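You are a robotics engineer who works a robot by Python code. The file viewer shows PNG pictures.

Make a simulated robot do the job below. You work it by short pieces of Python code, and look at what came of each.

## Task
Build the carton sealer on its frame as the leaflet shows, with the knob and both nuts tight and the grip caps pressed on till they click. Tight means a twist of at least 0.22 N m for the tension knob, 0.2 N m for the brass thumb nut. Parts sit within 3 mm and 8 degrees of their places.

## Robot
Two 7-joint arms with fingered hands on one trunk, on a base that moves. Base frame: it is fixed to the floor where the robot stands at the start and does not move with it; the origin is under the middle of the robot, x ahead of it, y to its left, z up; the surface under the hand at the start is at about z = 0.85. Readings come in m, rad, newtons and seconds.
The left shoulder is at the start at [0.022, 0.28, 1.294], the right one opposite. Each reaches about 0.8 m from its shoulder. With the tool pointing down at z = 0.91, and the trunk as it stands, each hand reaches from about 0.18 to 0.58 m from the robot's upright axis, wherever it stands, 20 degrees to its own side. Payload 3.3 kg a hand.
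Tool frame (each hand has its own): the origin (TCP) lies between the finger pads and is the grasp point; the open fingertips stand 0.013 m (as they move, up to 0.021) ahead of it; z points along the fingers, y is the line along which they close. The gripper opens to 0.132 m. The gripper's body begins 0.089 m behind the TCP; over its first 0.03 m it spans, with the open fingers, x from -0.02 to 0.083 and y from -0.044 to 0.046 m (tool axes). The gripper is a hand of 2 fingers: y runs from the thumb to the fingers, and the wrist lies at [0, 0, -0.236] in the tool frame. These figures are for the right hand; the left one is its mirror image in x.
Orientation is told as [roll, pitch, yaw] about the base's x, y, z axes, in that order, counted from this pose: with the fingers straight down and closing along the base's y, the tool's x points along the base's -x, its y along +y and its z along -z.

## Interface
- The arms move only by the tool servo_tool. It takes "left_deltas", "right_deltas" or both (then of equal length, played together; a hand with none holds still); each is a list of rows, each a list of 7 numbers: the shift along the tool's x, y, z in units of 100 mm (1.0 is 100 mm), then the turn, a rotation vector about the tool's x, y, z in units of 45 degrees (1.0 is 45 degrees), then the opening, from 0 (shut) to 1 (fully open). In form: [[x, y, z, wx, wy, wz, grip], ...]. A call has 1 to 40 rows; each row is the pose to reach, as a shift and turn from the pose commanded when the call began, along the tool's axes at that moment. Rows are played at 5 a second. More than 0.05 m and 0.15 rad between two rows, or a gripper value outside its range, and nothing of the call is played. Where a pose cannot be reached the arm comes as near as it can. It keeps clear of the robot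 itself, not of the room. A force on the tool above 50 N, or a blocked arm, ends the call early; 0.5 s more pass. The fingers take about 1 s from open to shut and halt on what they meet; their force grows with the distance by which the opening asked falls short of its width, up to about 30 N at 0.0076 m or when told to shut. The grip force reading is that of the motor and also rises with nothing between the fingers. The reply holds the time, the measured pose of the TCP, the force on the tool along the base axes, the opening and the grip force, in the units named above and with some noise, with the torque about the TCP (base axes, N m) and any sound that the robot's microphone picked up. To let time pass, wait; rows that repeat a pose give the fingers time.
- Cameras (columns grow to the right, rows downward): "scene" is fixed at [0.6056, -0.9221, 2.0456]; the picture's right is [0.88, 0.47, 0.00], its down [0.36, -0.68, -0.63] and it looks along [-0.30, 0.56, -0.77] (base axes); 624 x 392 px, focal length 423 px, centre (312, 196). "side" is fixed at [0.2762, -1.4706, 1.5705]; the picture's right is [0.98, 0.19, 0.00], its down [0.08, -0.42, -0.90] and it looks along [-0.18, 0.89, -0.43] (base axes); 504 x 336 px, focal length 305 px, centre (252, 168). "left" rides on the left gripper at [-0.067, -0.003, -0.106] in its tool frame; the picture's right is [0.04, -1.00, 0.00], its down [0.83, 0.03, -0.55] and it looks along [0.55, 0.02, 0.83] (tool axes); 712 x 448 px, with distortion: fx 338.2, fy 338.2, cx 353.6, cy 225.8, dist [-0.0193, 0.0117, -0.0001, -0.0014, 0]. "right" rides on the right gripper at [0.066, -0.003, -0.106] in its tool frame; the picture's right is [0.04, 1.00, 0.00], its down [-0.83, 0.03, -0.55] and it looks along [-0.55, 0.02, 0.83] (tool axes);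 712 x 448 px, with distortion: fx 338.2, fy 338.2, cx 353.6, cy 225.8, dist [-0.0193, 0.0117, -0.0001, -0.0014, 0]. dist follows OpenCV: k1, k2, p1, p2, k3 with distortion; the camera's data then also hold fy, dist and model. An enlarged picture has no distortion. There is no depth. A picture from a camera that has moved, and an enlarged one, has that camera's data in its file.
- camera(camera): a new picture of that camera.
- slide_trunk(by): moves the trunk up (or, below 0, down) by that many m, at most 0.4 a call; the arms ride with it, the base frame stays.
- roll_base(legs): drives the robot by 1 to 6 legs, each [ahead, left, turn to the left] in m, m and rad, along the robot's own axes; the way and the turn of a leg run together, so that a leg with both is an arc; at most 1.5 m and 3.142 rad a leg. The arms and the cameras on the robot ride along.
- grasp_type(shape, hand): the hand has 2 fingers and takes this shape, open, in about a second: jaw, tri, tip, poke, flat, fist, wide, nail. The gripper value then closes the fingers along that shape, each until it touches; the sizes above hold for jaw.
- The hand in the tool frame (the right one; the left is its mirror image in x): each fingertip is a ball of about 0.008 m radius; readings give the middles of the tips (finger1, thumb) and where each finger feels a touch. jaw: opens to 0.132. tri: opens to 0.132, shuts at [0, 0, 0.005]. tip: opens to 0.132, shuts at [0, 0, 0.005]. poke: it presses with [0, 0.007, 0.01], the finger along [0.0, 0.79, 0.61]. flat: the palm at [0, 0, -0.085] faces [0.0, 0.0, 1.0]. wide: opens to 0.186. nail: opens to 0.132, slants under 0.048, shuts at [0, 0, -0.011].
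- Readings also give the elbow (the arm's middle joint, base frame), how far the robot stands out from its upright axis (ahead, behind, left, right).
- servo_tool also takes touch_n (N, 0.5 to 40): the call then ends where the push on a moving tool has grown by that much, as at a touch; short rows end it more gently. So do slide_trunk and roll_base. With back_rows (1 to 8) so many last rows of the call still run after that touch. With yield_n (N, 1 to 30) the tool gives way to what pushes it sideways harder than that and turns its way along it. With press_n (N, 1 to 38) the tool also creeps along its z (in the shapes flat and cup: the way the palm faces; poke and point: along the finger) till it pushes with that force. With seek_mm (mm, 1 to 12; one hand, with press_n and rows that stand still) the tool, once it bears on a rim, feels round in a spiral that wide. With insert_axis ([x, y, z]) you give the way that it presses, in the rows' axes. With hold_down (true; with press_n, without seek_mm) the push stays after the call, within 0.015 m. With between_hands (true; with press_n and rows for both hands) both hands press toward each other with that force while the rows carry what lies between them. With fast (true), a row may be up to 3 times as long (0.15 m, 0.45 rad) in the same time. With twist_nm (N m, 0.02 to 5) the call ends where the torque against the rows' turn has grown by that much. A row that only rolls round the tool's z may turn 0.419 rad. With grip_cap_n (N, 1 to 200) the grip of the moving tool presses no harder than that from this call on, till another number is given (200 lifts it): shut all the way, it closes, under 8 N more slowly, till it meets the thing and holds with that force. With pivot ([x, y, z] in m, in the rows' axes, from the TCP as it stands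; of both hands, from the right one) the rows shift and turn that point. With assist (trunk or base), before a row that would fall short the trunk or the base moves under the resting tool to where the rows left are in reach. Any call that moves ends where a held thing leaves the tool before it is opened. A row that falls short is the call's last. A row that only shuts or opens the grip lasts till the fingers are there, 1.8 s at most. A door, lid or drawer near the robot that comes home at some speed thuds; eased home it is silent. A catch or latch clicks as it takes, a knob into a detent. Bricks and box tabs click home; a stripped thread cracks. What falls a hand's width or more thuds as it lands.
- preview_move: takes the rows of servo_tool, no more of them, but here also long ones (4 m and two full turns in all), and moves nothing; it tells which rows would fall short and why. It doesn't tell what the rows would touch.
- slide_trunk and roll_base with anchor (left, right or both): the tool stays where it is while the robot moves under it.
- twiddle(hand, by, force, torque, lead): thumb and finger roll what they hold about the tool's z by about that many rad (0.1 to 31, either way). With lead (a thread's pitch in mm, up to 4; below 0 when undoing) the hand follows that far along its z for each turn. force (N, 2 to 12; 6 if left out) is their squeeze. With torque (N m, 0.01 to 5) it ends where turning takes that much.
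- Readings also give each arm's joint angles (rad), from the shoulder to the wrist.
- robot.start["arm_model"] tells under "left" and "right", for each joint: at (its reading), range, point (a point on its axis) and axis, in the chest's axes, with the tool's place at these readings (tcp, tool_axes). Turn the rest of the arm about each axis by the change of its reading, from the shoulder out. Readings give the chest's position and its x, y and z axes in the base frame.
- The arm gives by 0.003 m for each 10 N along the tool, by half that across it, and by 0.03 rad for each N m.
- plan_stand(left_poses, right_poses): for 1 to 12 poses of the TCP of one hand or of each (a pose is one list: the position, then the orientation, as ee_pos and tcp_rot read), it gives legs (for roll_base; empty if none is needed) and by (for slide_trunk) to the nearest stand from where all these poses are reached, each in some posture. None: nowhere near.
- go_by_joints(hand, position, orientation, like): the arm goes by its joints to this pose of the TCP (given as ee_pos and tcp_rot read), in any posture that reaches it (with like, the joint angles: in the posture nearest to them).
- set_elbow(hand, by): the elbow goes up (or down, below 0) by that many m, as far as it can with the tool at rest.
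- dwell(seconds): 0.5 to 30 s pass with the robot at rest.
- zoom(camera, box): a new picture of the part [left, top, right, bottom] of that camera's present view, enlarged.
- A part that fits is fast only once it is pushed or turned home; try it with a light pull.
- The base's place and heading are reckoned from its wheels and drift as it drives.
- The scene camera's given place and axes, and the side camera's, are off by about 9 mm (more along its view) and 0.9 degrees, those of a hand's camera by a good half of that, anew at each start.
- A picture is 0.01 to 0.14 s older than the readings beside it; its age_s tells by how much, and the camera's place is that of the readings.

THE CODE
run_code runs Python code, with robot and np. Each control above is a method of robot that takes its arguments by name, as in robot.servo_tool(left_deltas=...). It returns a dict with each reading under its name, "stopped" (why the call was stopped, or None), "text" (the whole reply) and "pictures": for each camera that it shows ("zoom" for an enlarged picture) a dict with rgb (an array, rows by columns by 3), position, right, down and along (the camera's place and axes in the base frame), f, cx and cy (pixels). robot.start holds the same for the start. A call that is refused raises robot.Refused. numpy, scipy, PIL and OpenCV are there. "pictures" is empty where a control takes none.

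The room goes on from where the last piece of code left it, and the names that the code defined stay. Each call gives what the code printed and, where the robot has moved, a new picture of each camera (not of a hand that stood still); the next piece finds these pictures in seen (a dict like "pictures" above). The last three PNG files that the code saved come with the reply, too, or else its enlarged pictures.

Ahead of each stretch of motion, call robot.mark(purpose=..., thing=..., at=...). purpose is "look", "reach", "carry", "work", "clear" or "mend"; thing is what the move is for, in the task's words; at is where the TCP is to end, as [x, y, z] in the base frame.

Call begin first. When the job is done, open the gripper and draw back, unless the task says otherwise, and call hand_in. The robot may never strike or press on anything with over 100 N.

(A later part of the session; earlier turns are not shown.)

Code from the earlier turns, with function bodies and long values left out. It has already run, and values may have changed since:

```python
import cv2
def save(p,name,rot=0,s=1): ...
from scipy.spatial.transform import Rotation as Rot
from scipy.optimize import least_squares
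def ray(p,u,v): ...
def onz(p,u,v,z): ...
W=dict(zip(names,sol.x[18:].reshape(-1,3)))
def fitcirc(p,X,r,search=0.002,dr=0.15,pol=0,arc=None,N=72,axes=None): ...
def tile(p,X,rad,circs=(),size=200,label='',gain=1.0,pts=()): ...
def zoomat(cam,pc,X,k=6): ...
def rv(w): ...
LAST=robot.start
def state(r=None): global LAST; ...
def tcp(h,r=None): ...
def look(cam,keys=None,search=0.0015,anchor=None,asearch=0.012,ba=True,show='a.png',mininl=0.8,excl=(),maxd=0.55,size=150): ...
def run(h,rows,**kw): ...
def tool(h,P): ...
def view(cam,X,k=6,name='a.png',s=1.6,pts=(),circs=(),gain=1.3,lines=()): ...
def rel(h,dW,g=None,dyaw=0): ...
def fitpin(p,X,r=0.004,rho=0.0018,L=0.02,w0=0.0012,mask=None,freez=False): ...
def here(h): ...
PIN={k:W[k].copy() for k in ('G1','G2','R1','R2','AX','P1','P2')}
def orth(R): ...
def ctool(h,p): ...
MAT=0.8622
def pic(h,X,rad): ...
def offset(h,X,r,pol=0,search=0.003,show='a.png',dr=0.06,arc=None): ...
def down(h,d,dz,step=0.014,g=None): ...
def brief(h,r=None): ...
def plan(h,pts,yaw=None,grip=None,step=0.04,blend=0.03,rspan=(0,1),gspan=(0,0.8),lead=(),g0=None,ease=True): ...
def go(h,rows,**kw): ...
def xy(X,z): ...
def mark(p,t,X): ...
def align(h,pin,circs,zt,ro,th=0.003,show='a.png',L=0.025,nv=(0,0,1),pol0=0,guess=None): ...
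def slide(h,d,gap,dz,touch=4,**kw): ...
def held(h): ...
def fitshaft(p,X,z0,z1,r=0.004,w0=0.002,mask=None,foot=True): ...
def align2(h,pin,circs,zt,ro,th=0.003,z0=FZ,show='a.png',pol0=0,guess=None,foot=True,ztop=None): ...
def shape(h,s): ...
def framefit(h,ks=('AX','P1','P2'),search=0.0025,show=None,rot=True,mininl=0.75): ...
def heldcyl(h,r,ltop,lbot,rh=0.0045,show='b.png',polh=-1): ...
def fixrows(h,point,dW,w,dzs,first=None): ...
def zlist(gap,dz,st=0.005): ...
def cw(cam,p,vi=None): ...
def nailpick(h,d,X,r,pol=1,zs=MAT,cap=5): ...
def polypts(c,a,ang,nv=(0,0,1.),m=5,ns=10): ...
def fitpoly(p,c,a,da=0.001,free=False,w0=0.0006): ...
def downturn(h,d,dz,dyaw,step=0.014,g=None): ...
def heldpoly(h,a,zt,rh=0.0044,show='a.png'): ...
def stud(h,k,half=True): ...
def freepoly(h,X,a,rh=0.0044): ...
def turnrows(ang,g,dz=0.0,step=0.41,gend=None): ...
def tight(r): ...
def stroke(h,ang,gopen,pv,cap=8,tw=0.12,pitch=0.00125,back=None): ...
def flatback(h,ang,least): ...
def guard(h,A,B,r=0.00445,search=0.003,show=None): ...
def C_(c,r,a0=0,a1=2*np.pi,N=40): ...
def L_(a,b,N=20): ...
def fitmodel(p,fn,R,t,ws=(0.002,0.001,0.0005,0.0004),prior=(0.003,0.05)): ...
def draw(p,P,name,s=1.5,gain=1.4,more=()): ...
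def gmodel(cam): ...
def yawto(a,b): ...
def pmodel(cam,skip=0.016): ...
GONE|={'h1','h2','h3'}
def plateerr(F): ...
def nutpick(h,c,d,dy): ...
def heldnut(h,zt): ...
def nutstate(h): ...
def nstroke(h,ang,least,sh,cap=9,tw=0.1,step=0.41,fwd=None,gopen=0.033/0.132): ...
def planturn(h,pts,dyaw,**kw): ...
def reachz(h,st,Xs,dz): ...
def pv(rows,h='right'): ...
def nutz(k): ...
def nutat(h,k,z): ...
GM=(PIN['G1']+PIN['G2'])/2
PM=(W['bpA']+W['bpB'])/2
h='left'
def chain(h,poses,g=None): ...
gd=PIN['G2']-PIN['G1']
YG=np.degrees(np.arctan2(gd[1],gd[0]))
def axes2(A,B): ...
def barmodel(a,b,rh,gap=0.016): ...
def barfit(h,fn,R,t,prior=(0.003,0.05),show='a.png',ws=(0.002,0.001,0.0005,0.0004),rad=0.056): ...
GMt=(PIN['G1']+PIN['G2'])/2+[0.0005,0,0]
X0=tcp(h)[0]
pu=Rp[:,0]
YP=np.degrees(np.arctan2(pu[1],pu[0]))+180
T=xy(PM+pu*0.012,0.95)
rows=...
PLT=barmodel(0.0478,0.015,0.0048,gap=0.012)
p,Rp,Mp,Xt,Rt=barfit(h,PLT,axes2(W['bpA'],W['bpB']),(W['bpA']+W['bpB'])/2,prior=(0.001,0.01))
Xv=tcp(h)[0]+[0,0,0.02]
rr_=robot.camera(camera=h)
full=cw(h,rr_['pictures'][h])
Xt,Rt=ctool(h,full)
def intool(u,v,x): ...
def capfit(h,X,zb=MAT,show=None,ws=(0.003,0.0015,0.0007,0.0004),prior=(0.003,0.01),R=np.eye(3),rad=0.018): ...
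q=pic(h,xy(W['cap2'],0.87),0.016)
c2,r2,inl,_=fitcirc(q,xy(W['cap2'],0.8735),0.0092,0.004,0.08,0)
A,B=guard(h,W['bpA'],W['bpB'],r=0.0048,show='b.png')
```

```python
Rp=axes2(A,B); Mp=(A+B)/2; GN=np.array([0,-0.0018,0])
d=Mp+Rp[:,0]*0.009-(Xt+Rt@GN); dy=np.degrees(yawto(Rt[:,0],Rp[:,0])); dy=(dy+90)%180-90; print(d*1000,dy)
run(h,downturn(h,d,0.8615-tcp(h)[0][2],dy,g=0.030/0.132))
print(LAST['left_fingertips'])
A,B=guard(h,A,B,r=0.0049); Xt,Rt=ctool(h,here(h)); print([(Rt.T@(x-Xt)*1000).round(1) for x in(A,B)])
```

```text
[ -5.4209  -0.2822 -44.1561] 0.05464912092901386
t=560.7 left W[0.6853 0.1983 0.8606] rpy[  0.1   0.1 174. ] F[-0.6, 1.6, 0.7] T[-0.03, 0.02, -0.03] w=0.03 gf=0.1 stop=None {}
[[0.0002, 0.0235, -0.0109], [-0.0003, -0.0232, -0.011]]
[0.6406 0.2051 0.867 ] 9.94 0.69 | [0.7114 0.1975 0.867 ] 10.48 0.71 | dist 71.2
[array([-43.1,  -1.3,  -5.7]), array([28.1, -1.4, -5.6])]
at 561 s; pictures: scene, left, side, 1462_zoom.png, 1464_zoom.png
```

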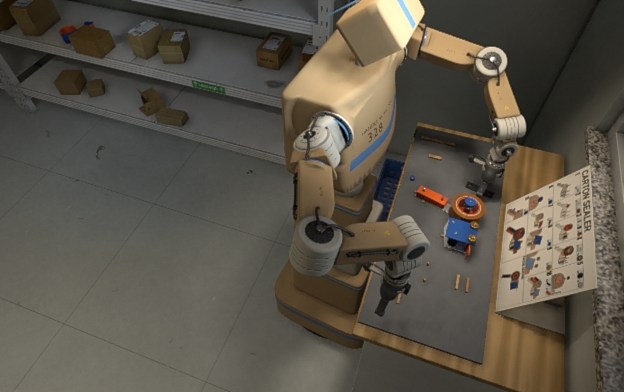

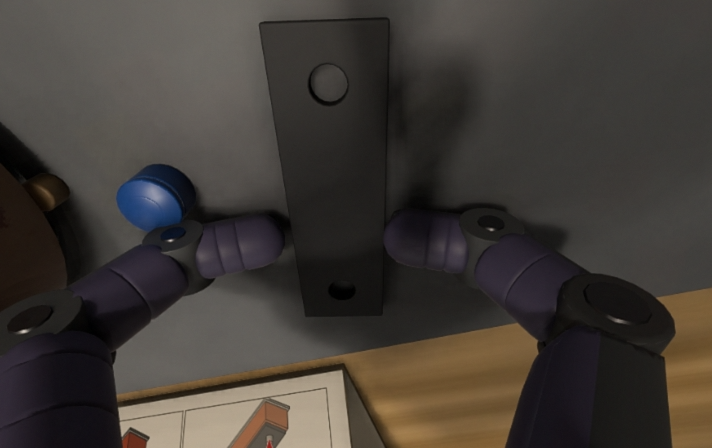

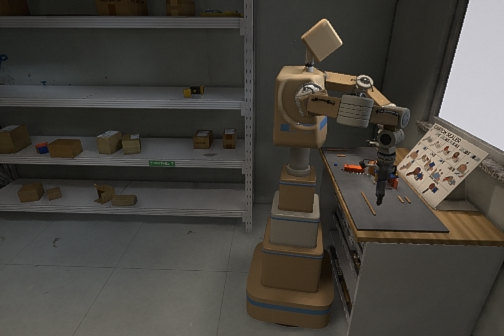

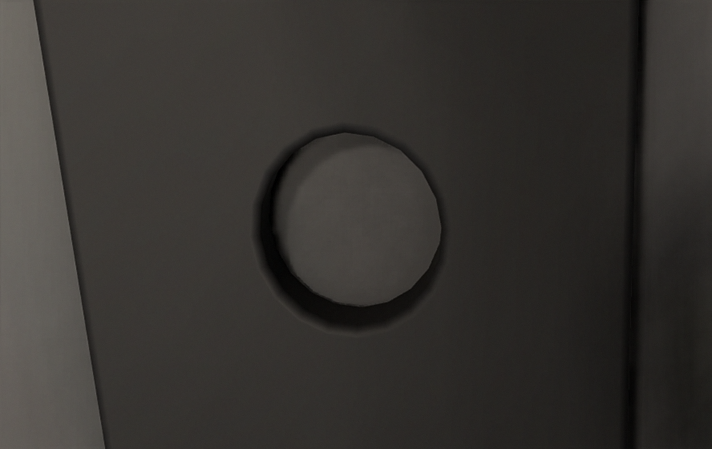

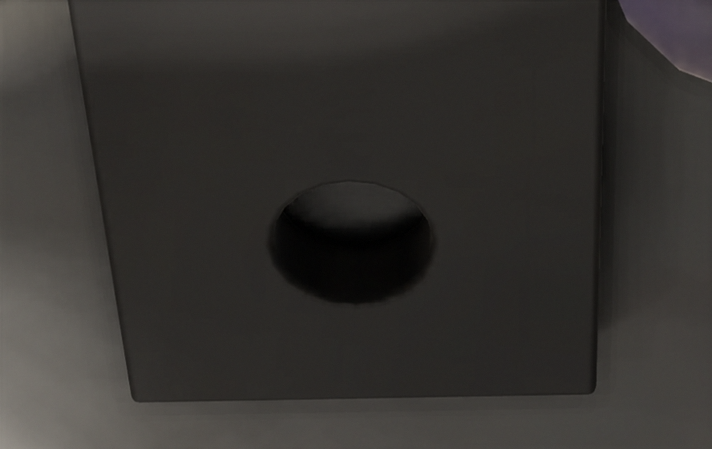

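```python
q=[0,-0.014,0,0,0,0]
run(h,[q+[0.034/0.132]]*4+[q+[0.0]]*4,press_n=3,grip_cap_n=9)
print(LAST['left_fingertips'],held(h))
view(h,tool(h,[0,0,-0.005]),2.5,'a.png',s=1.2,gain=2);
```

```text
t=562.6 left W[0.6847 0.1991 0.8576] rpy[  0.1   0.1 174. ] F[-0.5, -0.2, 2.3] T[0.0, 0.02, -0.01] w=0.0271 gf=5.4 stop=None {'left_mean force': [0.19, 0.24, 2.27], 'left_touch': [[-0.0008, 0.0145, -0.0087], [0.0003, -0.0157, -0.0081]]}
[[-0.0001, 0.0203, -0.012], [0.0002, -0.0217, -0.0121]] True
at 563 s; pictures: scene, side, a.png
```

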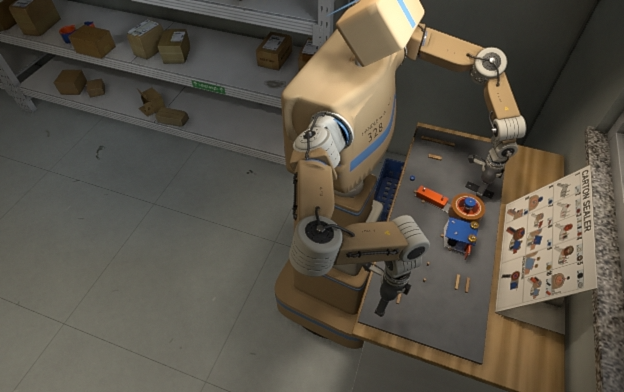

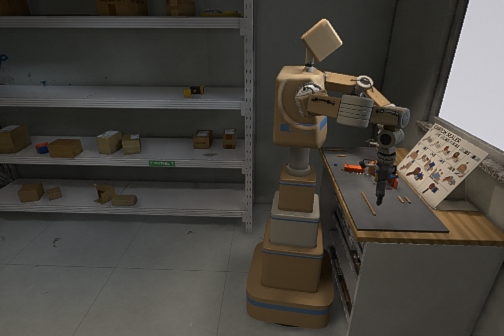

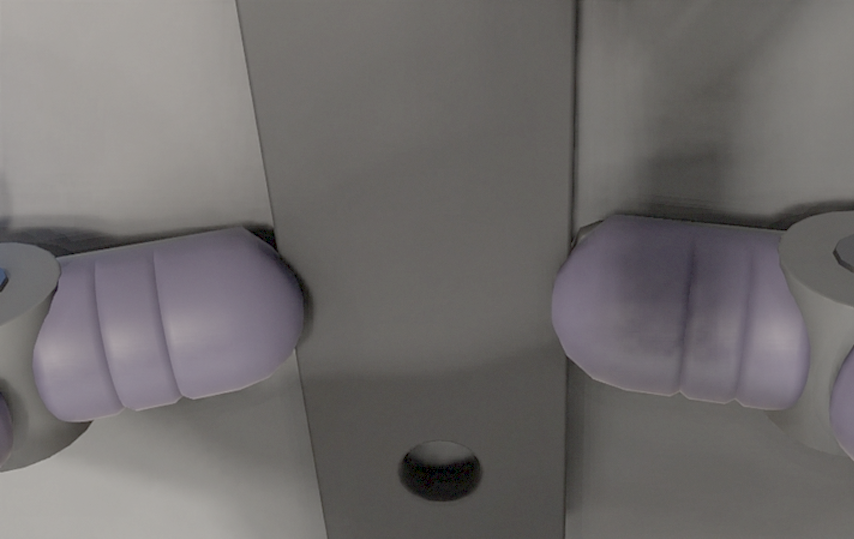

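```python
run(h,[[0,0,0,0,0,0,0.0]]*2,press_n=3,grip_cap_n=10); print(LAST['left_fingertips'])
Xt,Rt=ctool(h,here(h)); p,Rp2,Mp2,Xt,Rt=barfit(h,PLT,axes2(A,B),(A+B)/2,prior=(0.001,0.005),show=None)
RP0=Rt.T@Rp2; TP0=Rt.T@(Mp2-Xt); LB=tcp(h)[0][2]-MAT
for k in('bpA','bpB'): GONE.add(k)
mark('carry','black grip plate',xy(GM,0.8915+LB))
run(h,[rel(h,[0,0,z]) for z in(0.005,0.013,0.021)])
Xt,Rt=ctool(h,here(h)); p,Rp2,Mp2,Xt,Rt=barfit(h,PLT,Rt@RP0,Xt+Rt@TP0,prior=(0.003,0.1),ws=(0.003,0.0015,0.0007,0.0004))
```

```text
t=563.3 left W[0.6847 0.1991 0.8576] rpy[  0.1   0.1 174. ] F[0.3, -0.6, 3.6] T[-0.02, -0.01, 0.03] w=0.0265 gf=5.2 stop=None {'left_mean force': [0.21, 0.01, 2.38], 'left_touch': [[-0.001, 0.0151, -0.0083], [-0.0002, -0.0166, -0.0081]]}
[[-0.0001, 0.0203, -0.012], [0.0002, -0.0217, -0.0121]]
bar [0.6752 0.2004 0.8683] rpy [ 3.26  0.4  -6.25] in tool [ -8.5  -0.2 -10. ] inl 0.77
t=564.4 left W[0.6858 0.2    0.8782] rpy[  0.1   0.1 174. ] F[-0.3, 0.3, 0.2] T[0.02, -0.04, -0.02] w=0.0237 gf=9.8 stop=None {'left_touch': [[-0.0001, 0.0151, -0.0045], [-0.0002, -0.0153, -0.0034]]}
bar [0.6765 0.2003 0.8844] rpy [ 1.82 -1.35 -5.79] in tool [-8.2 -0.4 -5.8] inl 0.87
at 564 s; pictures: scene, left, side, a.png
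```

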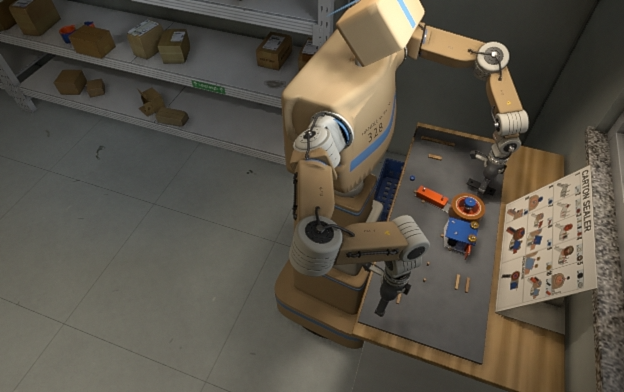

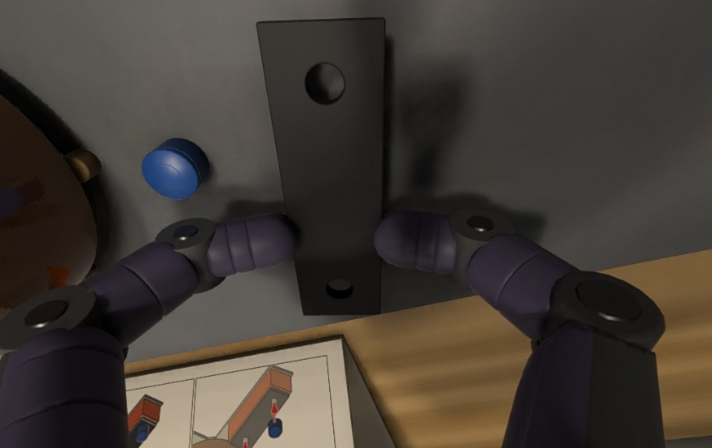

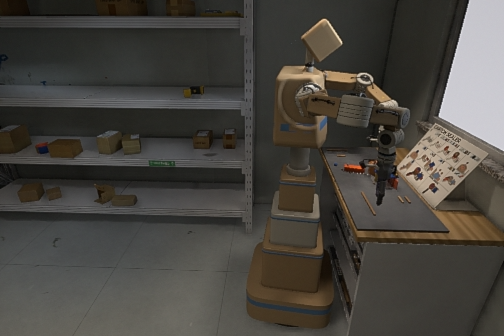

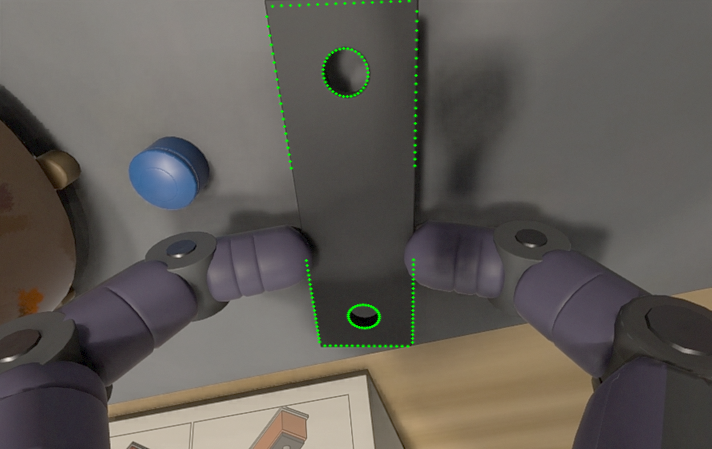

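```python
T1=Rt.T@(Mp2-Xt); R1=Rt.T@Rp2
state(robot.dwell(seconds=1.0)); brief(h); print(LAST['left_fingertips'])
Xt,Rt=ctool(h,here(h)); p,Rp2,Mp2,Xt,Rt=barfit(h,PLT,Rt@R1,Xt+Rt@T1,prior=(0.003,0.1),show=None)
view('scene',tool(h,[0,0,-0.005]),14,'scene.png',gain=2.2)
view(h,tool(h,[0,0,-0.005]),3.5,'a.png',s=1.4,gain=2.4);
```

```text
t=565.4 left W[0.6857 0.2001 0.8781] rpy[  0.1   0.1 174. ] F[0.2, -0.4, -0.7] T[0.01, -0.02, 0.01] w=0.0229 gf=9.8 stop=None {'left_mean force': [-0.07, 0.2, -0.16], 'left_touch': [[-0.0002, 0.0149, -0.0043], [0.0002, -0.0149, -0.0039]]}
[[0.0, 0.0196, -0.0113], [0.0007, -0.0205, -0.0109]]
bar [0.6765 0.2002 0.8838] rpy [ 0.9  -1.39 -5.78] in tool [-8.2 -0.2 -5.2] inl 0.84
at 565 s; pictures: scene, side, scene.png, a.png
```

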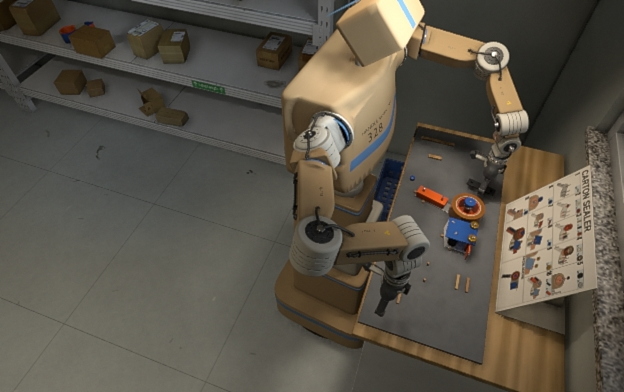

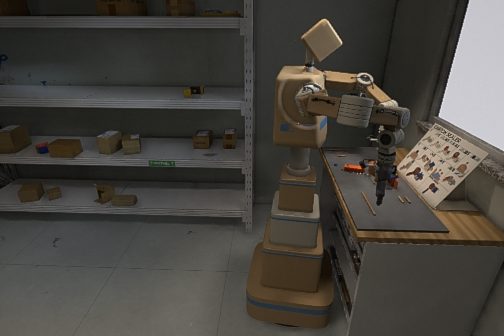

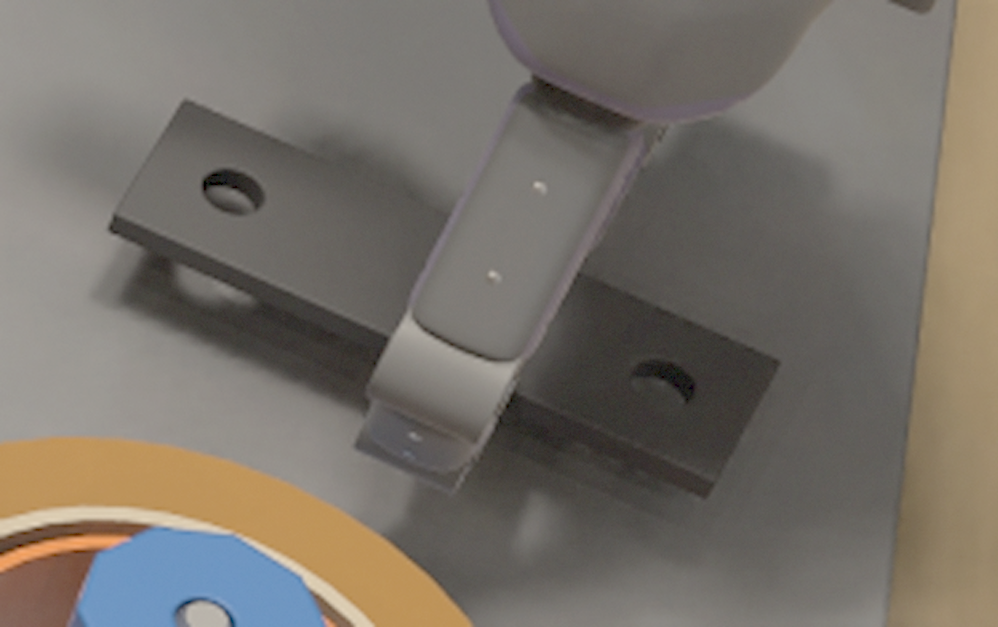

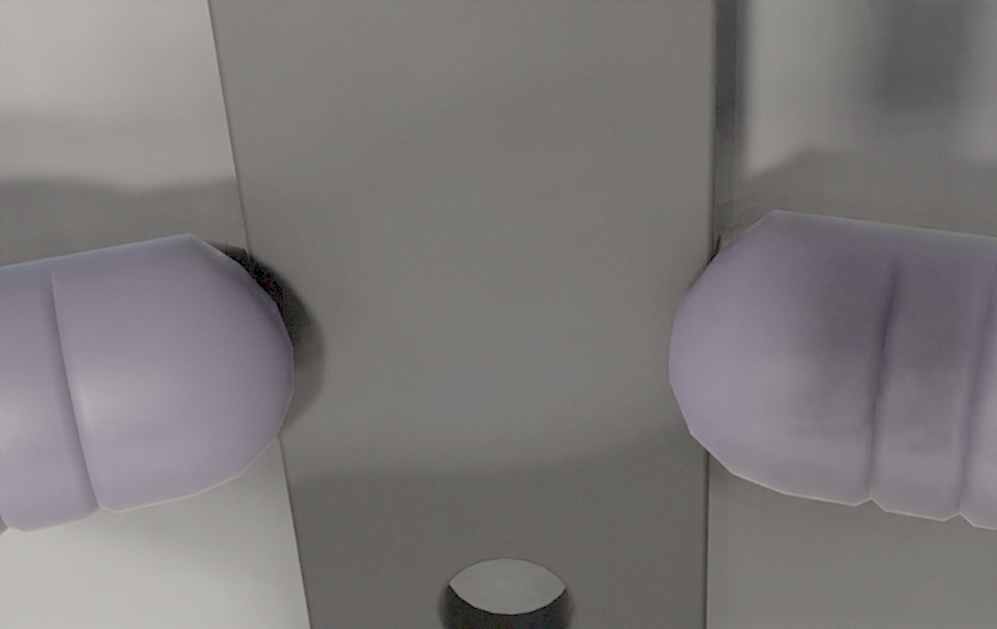

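```python
old=seen.get('left'); print(old is not None, [k for k in old if k!='rgb'] if old else None)
new=robot.camera(camera=h)['pictures'][h]
def shift(a,b,u,v,r):
    A_=np.sqrt(a['rgb'][v-r:v+r,u-r:u+r].astype(np.float32).mean(2)); B_=np.sqrt(b['rgb'][v-r:v+r,u-r:u+r].astype(np.float32).mean(2))
    M=np.eye(2,3,dtype=np.float32); cc,M=cv2.findTransformECC(A_,B_,M,cv2.MOTION_TRANSLATION,(3,100,1e-6),None,3); return M[:,2].round(2),round(cc,3)
for nme,u,v,r in (('holeA',325,83,26),('holeB',339,288,18),('far corner',303,312,10),('far corner2',380,312,10),('near corner',260,24,12),('near corner2',383,20,12),('finger',190,240,30)): print(nme,shift(old,new,u,v,r))
```

```text
True ['position', 'right', 'down', 'along', 'f', 'cx', 'cy', 'fy', 'dist', 'model', 'age_s']
holeA (array([-0.  ,  0.03], dtype=float32), 1.0)
holeB (array([0.03, 0.01], dtype=float32), 0.997)
far corner (array([-0., -0.], dtype=float32), 1.0)
far corner2 (array([ 0.01, -0.01], dtype=float32), 0.999)
near corner (array([-0.03,  0.01], dtype=float32), 1.0)
near corner2 (array([-0.01,  0.01], dtype=float32), 1.0)
finger (array([-0.01,  0.  ], dtype=float32), 1.0)
at 565 s; pictures: none, as the robot has not moved
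```

```python
R1=Rt.T@Rp2; T1=Rt.T@(Mp2-Xt); X0=tcp(h)[0]
gu=gd/np.linalg.norm(gd); T=xy(GMt+gu*0.0078,0.9155)
rows=plan(h,[xy(X0,0.905)+[-0.02,0,0],[0.552,0.175,0.925],xy(T,0.925),T],yaw=YG+180-0.3,step=0.022,blend=0.05); print(len(rows),pv(rows,h))
go(h,rows); assert held(h)
look(h,show='b.png')
Xt,Rt=ctool(h,here(h)); p,Rp2,Mp2,Xt,Rt=barfit(h,PLT,Rt@R1,Xt+Rt@T1,prior=(0.002,0.05))
view(h,PIN['G1'],6,'l.png',s=1,gain=2,circs=[(PIN['G1'],0.0023)]);
```

```text
12 ok
t=568.1 left W[0.5449 0.0733 0.9167] rpy[ -0.1  -0.5 173.4] F[0.0, -0.5, -1.0] T[0.01, 0.05, 0.03] w=0.0229 gf=9.9 stop=None {'left_touch': [[-0.0002, 0.0143, -0.0036], [0.0007, -0.015, -0.0031]]}
left view 37 []
BA med 0.25 out [] drift [-3.5 -0.9  0.   0.  -0.  -1.4] view [0. 0. 0. 0. 0. 0.]
bar [0.5361 0.0753 0.9217] rpy [ 2.4  -0.1  -6.49] in tool [-8.4 -0.3 -5.7] inl 0.8
at 568 s; pictures: scene, left, side, b.png, a.png, l.png
```

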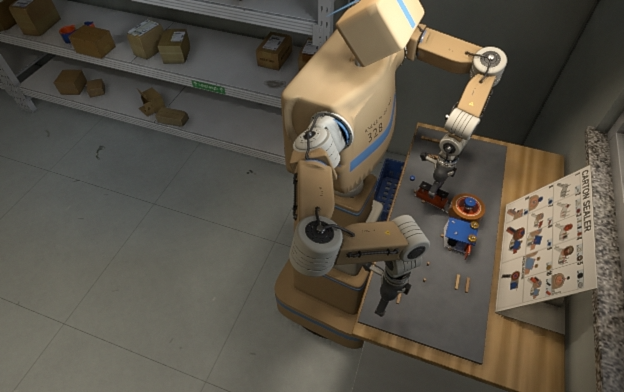

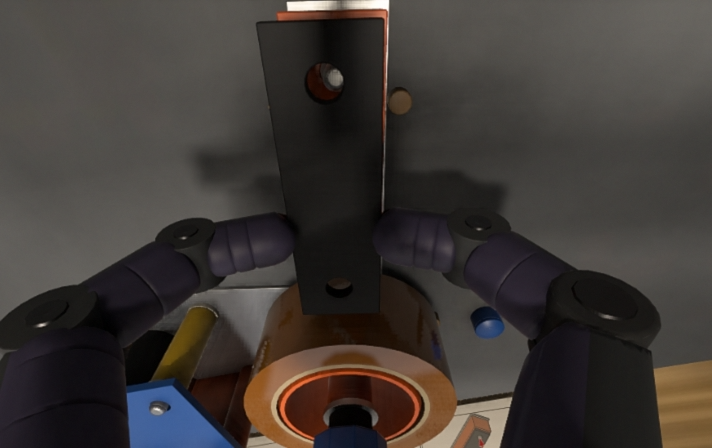

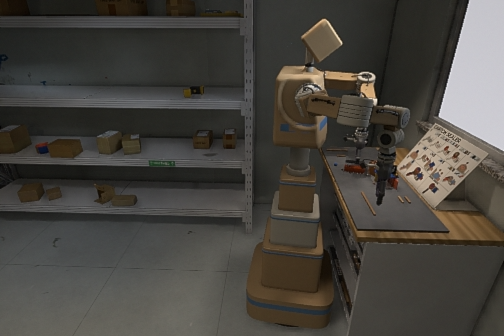

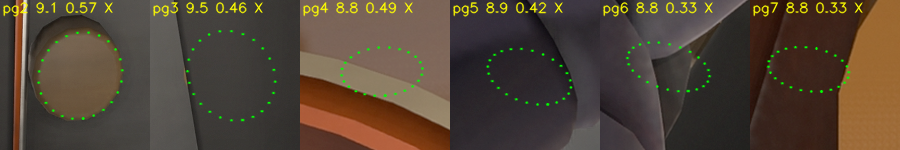

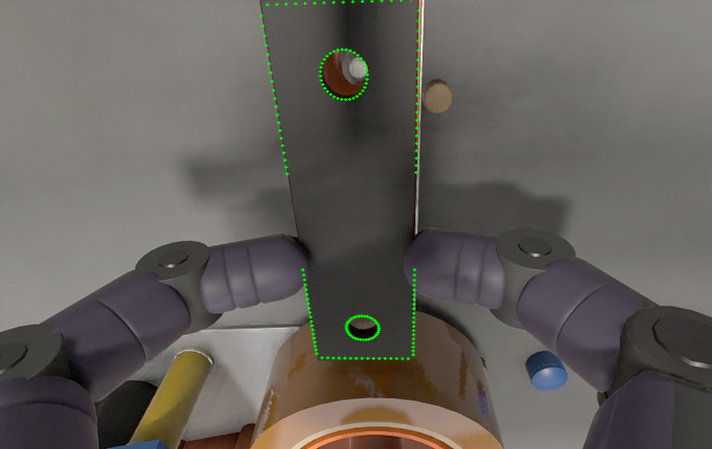

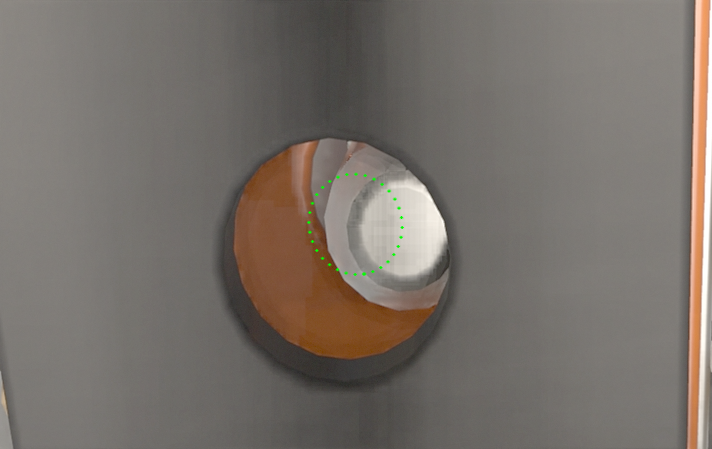

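```python
q=pic(h,PIN['G1'],0.008); g1=onz(q,403,229,0.9051) if abs(q['f']/338.2-6)<0.1 else None
g1,rr,inl,_=fitcirc(q,g1,0.0027,0.001,0.1,0); print(g1,rr,inl,(g1-PIN['G1'])*1000)
hA,rr,inl,_=fitcirc(q,xy(Mp2-Rp2[:,0]*0.035,Mp2[2]-0.0012),0.0048,0.0015,0.06,0); print(hA,rr,inl,(g1-hA)*1000)
q2=pic(h,W['pg2'],0.012); c_,rr,inl,_=fitcirc(q2,W['pg2']+[0,0.002,0],0.0048,0.0025,0.06,0); print('pg2',((c_-W['pg2'])*1000).round(1),rr,inl)
try:
    q2=pic(h,PIN['R1'],0.012); c_,inl=fitpin(q2,PIN['R1']+[0,0.002,0],L=0.004,w0=0.002); print('R1',((c_-PIN['R1'])*1000).round(1),inl)
except Exception as e: print(e)
for cam in('scene','side'):
    fl=cw(cam,robot.camera(camera=cam)['pictures'][cam]); Xc=xy(GM,0.91); p=cw(cam,zoomat(cam,fl,Xc,6))
    R_,t_,inl,P=fitmodel(p,PLT,axes2(PIN['G1'],PIN['G2']),Mp2-[0,0,0.0015],ws=(0.003,0.002,0.0012),prior=(0.002,0.01)); print(cam,((t_-GMt)*1000).round(1),Rot.from_matrix(R_).as_euler('xyz',degrees=True).round(2),round(inl,2))
for cam in('scene','side'): view(cam,Xc,10 if cam=='scene' else 13,cam+'.png',gain=2,circs=[(xy(PIN[k],Mp2[2]-0.0015)+[0.0005,0,0],0.0048) for k in('G1','G2')]+[(xy(PIN[k],0.8915)+[0.0005,0,0],0.004) for k in('G1','G2')])
```

```text
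[0.5032 0.0807 0.9051] 0.0024146816793158754 0.4444444444444444 [ 0.6485  1.8857 -0.0355]
[0.5017 0.0792 0.9205] 0.005037457126537102 0.5555555555555556 [  1.4425   1.5409 -15.449 ]
pg2 [0.2 0.6 0. ] 0.004558164561185752 0.5277777777777778
R1 [0.1 0.3 0. ] 0.7857142857142857
scene [  0.6 -25.8  44.9] [-2.38  0.33 -6.44] 0.88
side [-2.7  1.7 15.4] [-0.36 -0.06 -6.64] 0.74
at 568 s; pictures: scene.png, side.png
```

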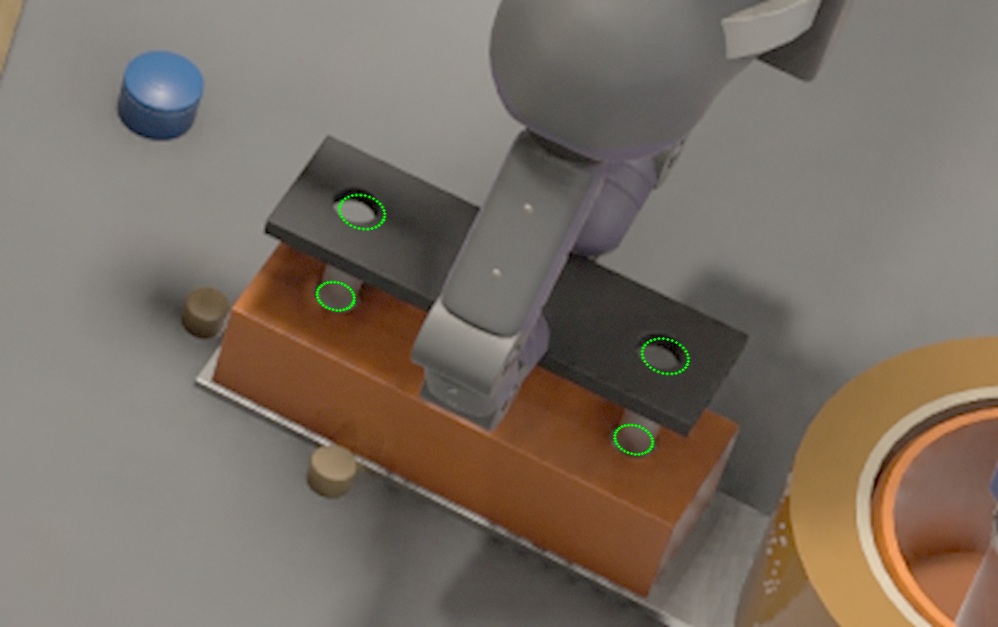

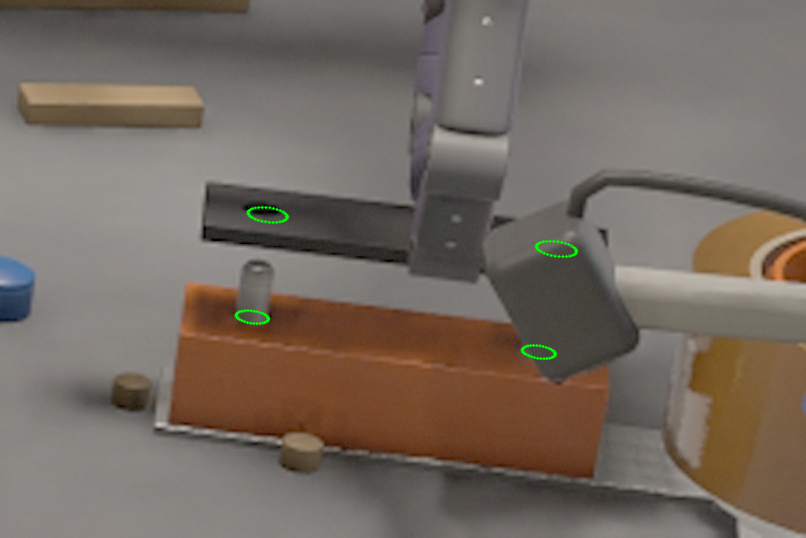

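```python
dW=np.array([0.0015,0.0012,0])
run(h,[rel(h,dW*0.7+[0,0,-0.003],dyaw=-0.2),rel(h,dW+[0,0,-0.0065],dyaw=-0.3),rel(h,dW+[0,0,-0.008],dyaw=-0.3)])
Xt,Rt=ctool(h,here(h)); p,Rp2,Mp2,Xt,Rt=barfit(h,PLT,Rt@R1,Xt+Rt@T1,prior=(0.002,0.05),show=None)
view(h,PIN['G1']+[0.0005,0.0015,0],6,'l.png',s=1,gain=2)
view('scene',xy(GM,0.905),10,'scene.png',gain=2,circs=[(xy(PIN[k],Mp2[2]-0.001)+[0.0012,0.001,0],0.0048) for k in('G1','G2')]+[(xy(PIN[k],0.8915)+[0.0012,0.001,0],0.004) for k in('G1','G2')]);
```

```text
t=569.2 left W[0.5464 0.0745 0.9081] rpy[ -0.1  -0.5 173. ] F[-0.4, -0.1, -1.0] T[0.02, -0.01, 0.01] w=0.0229 gf=10.4 stop=None {'left_touch': [[-0.0001, 0.0153, -0.0031], [-0.0006, -0.0152, -0.0026]]}
bar [0.5372 0.0767 0.914 ] rpy [ 2.14  0.39 -7.12] in tool [-8.2 -0.4 -5.8] inl 0.77
at 569 s; pictures: scene, left, side, l.png, scene.png
```

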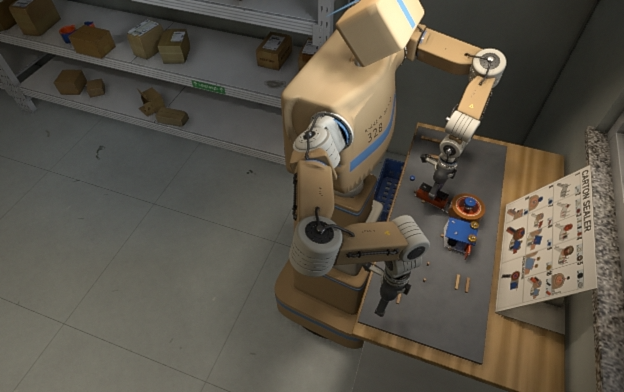

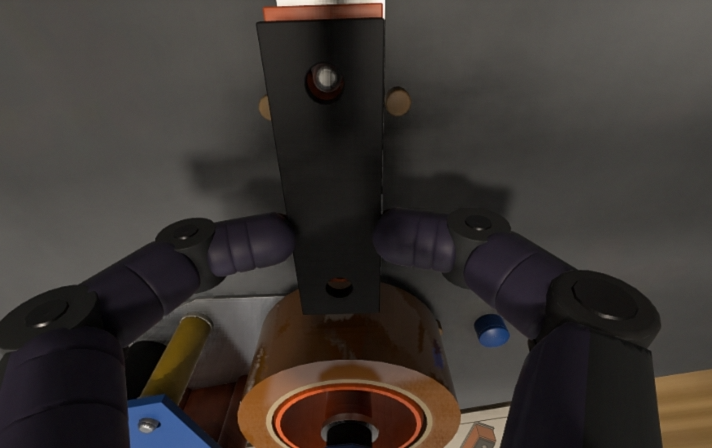

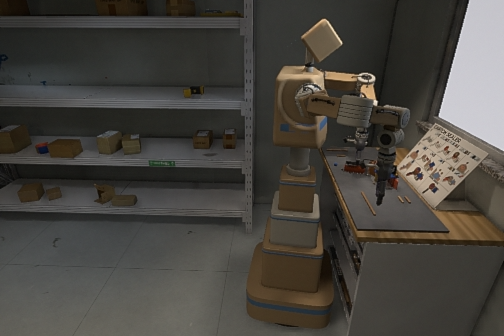

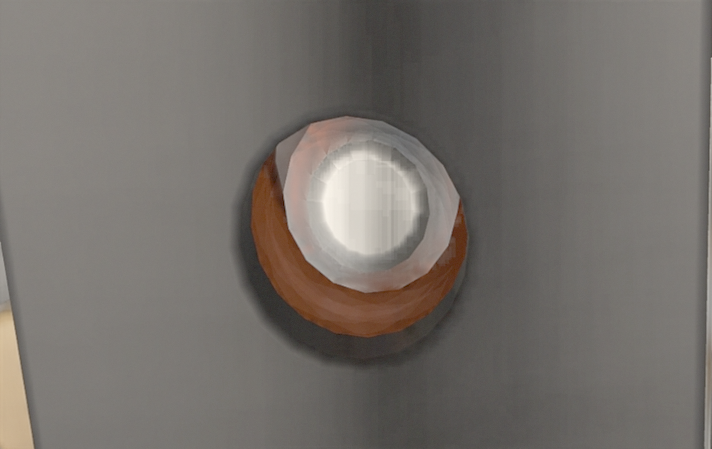

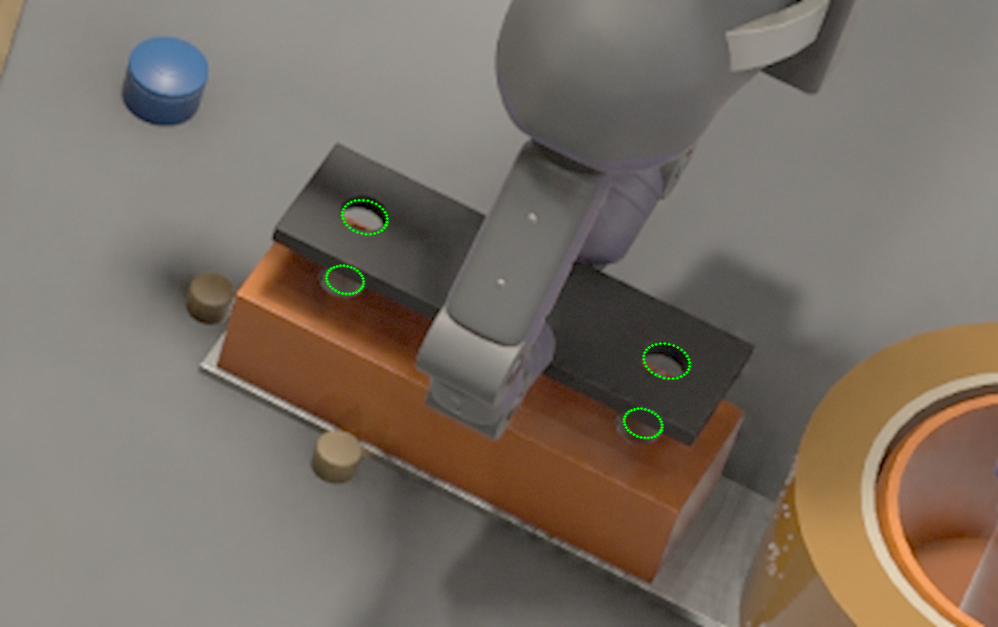

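```python
dW=np.array([-0.0004,0.0001,0])
r=run(h,[rel(h,dW+[0,0,z]) for z in(-0.002,-0.0045,-0.007,-0.0105,-0.014,-0.0165,-0.0185,-0.020)],touch_n=3)
Xt,Rt=ctool(h,here(h)); p,Rp2,Mp2,Xt,Rt=barfit(h,PLT,Rt@R1,Xt+Rt@(T1-[0,0,0.001]),prior=(0.002,0.05),show=None)
view('side',xy(GM,0.895),13,'side.png',gain=2);
```

```text
t=571.4 left W[0.5467 0.0743 0.8906] rpy[ -0.1  -0.4 173. ] F[0.5, 1.5, -0.1] T[0.0, 0.01, -0.02] w=0.0227 gf=10.2 stop=stopped in row 8 (left hand): the force on the tool changed by as much as was asked; the commanded pose now li {'left_touch': [[-0.0005, 0.0147, -0.0035], [-0.0004, -0.0148, -0.0034]]}
bar [0.5359 0.0759 0.8976] rpy [ 1.83 -0.36 -7.06] in tool [-8.1 -0.4 -5.5] inl 0.78
at 571 s; pictures: scene, left, side, side.png
```

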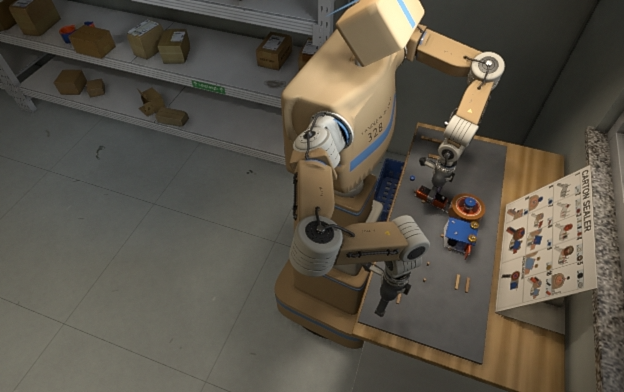

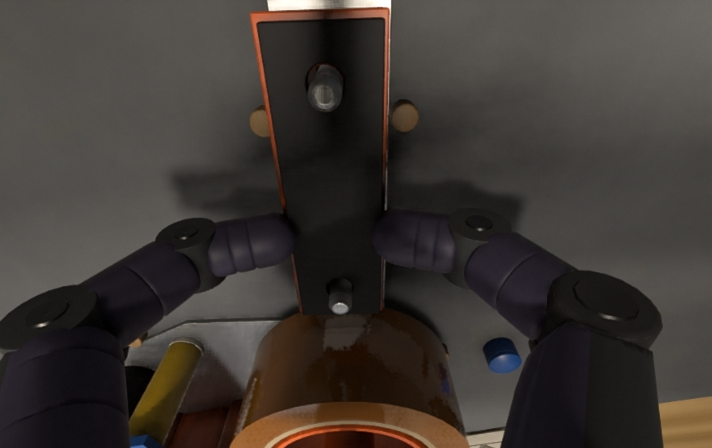

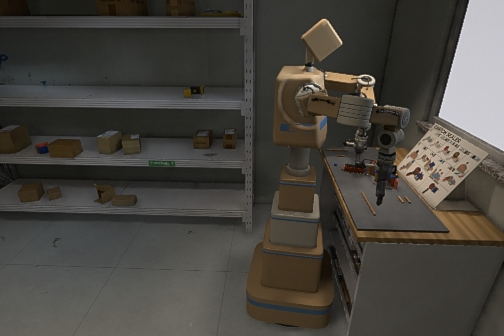

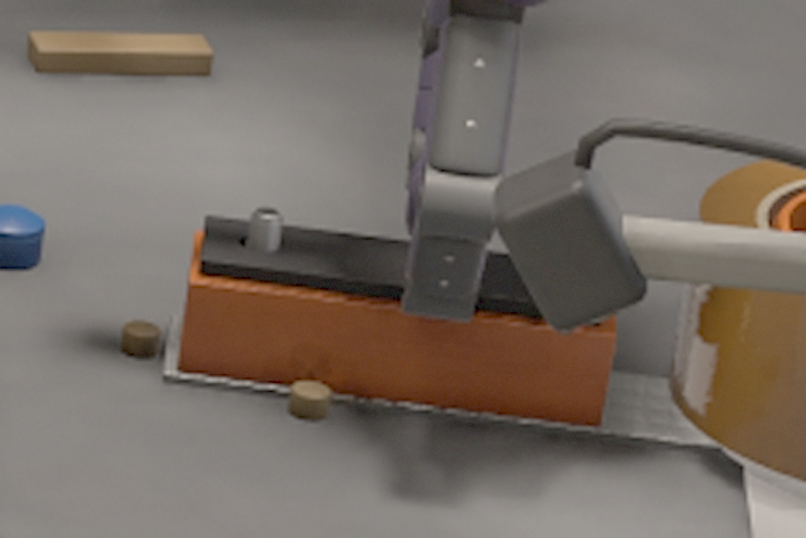

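```python
X0=tcp(h)[0]; C1=xy(W['cap1']+[0.002,0.002,0],0.89)
rows=plan(h,[xy(X0,0.925),xy(C1,0.925),C1],yaw=174,grip=0.03/0.132,g0=0.034/0.132,step=0.028,blend=0.03,lead=(0,0.003,0.012)); print(len(rows),pv(rows,h))
print(chain(h,[(xy(C1,0.92),174),(xy(C1,0.8585),174),(xy(C1,0.92),174),(xy(PIN['G1'],0.92),174),(xy(PIN['G1'],0.89),174)]))
```

```text
10 ok
every row is in reach
at 571 s; pictures: scene, side
```

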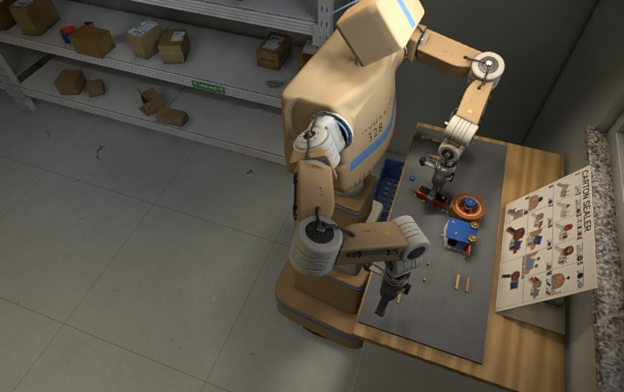

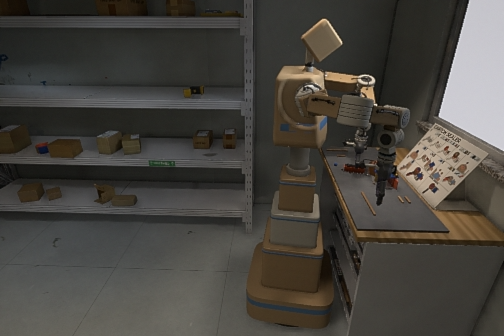

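```python
mark('reach','grip cap',xy(C1,0.8595))
go(h,rows,grip_cap_n=30)
look(h,show='b.png')
view(h,xy(C1,0.868),5,'l.png',s=1.2,gain=1.6)
view('scene',xy(GM,0.89),10,'scene.png',gain=2);
```

```text
t=575.3 left W[0.4447 0.1356 0.8905] rpy[  0.1   0.1 173.9] F[-0.8, 1.0, -0.6] T[0.01, 0.03, 0.02] w=0.0291 gf=0.1 stop=None {}
left view 38 []
BA med 0.25 out [] drift [-3.5 -0.9  0.   0.  -0.  -1.4] view [0. 0. 0. 0. 0. 0.]
at 575 s; pictures: scene, left, side, b.png, l.png, scene.png
```

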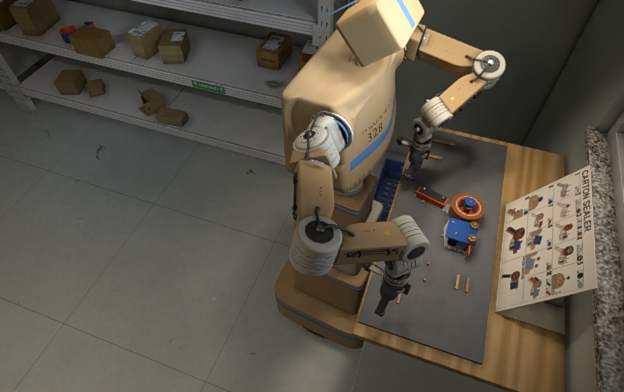

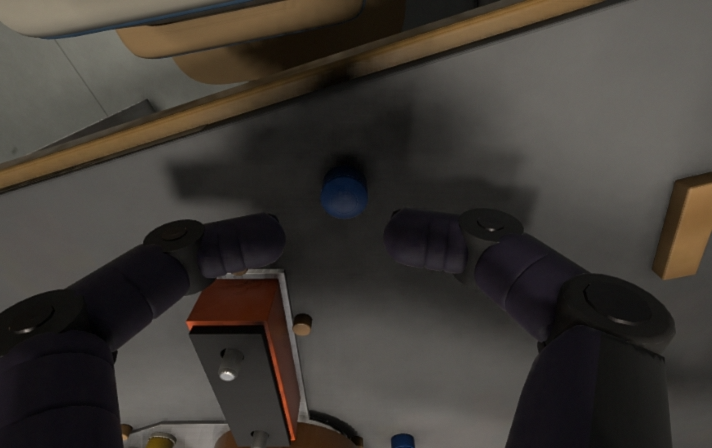

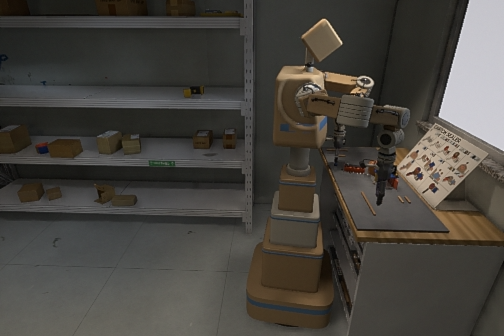

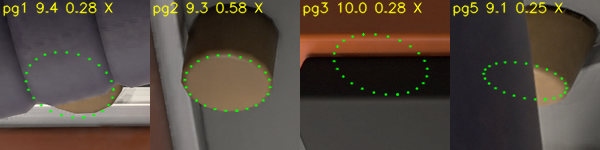

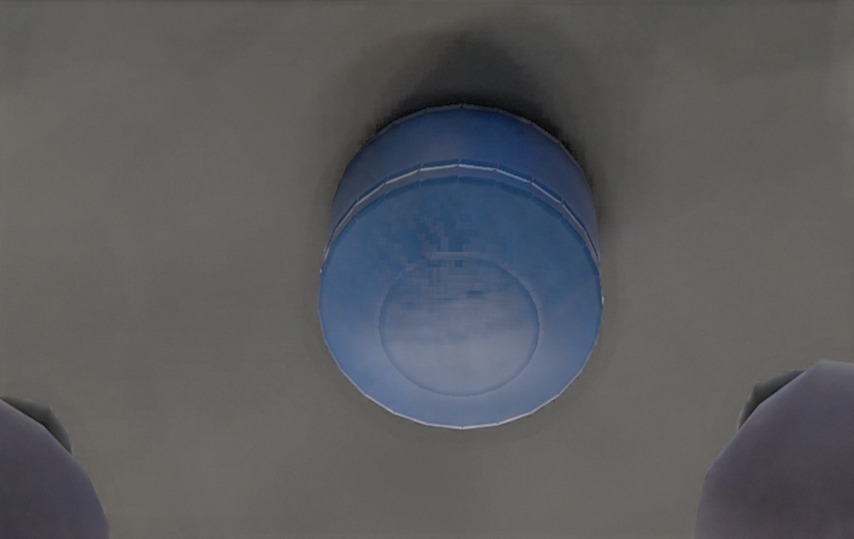

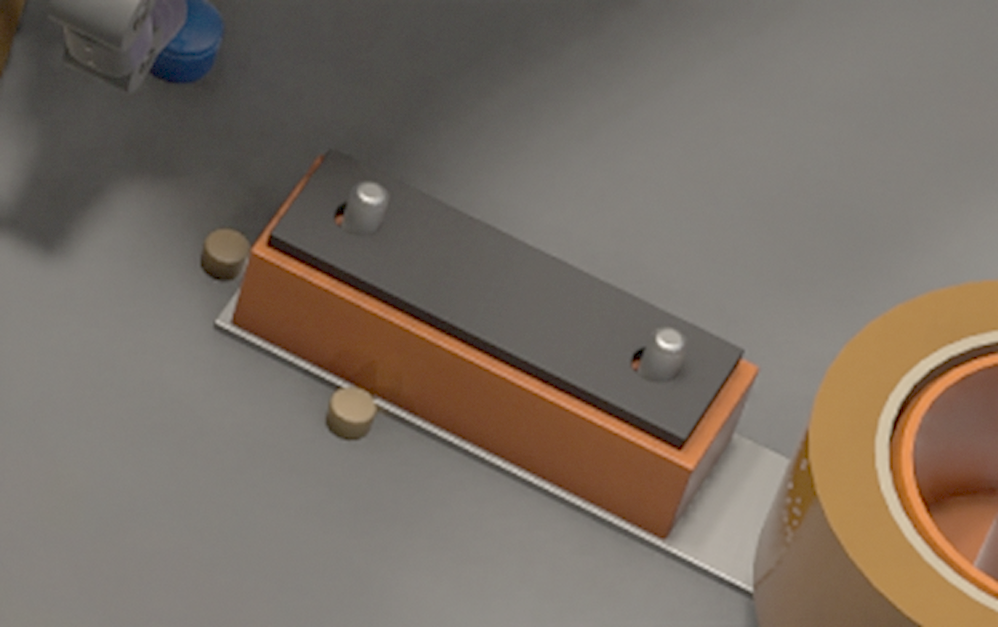

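```python
p=view(h,xy(C1,0.868),5,None); s=1.2
base=np.array([(462,104),(420,111),(385,127),(355,160),(505,110),(545,130),(575,163)])/s
rim=np.array([(462,428),(400,413),(350,378),(321,322),(520,416),(570,378),(599,325),(462,178),(400,190),(345,230),(520,188),(578,235)])/s
ring=np.array([(459,253),(379,325),(539,325),(460,395),(403,275),(515,275),(402,373),(517,373)])/s
def res(x):
    cx,cy,r,hr,r2,h2=x; out=[]
    for pts,z,rad in((base,MAT,r),(rim,MAT+hr,r),(ring,MAT+h2,r2)):
        for u,v in pts: out.append((np.linalg.norm(onz(p,u,v,z)[:2]-[cx,cy])-rad)*1000)
    return out
so=least_squares(res,[C1[0],C1[1],0.0095,0.011,0.005,0.013],x_scale=1e-3); print(so.x,np.std(so.fun))
Xt,Rt=ctool(h,p); print(Xt,(Rt.T@(xy(so.x[:3],MAT)-Xt)*1000).round(1),LAST['left_fingertips'])
```

```text
[0.4459 0.1372 0.009  0.011  0.005  0.0135] 0.07948144340004287
[0.4436 0.1347 0.89  ] [ 1.9 -2.7 27.8] [[-0.0002, 0.0236, -0.0112], [0.0005, -0.0241, -0.0107]]
at 575 s; pictures: 1552_zoom.png
```

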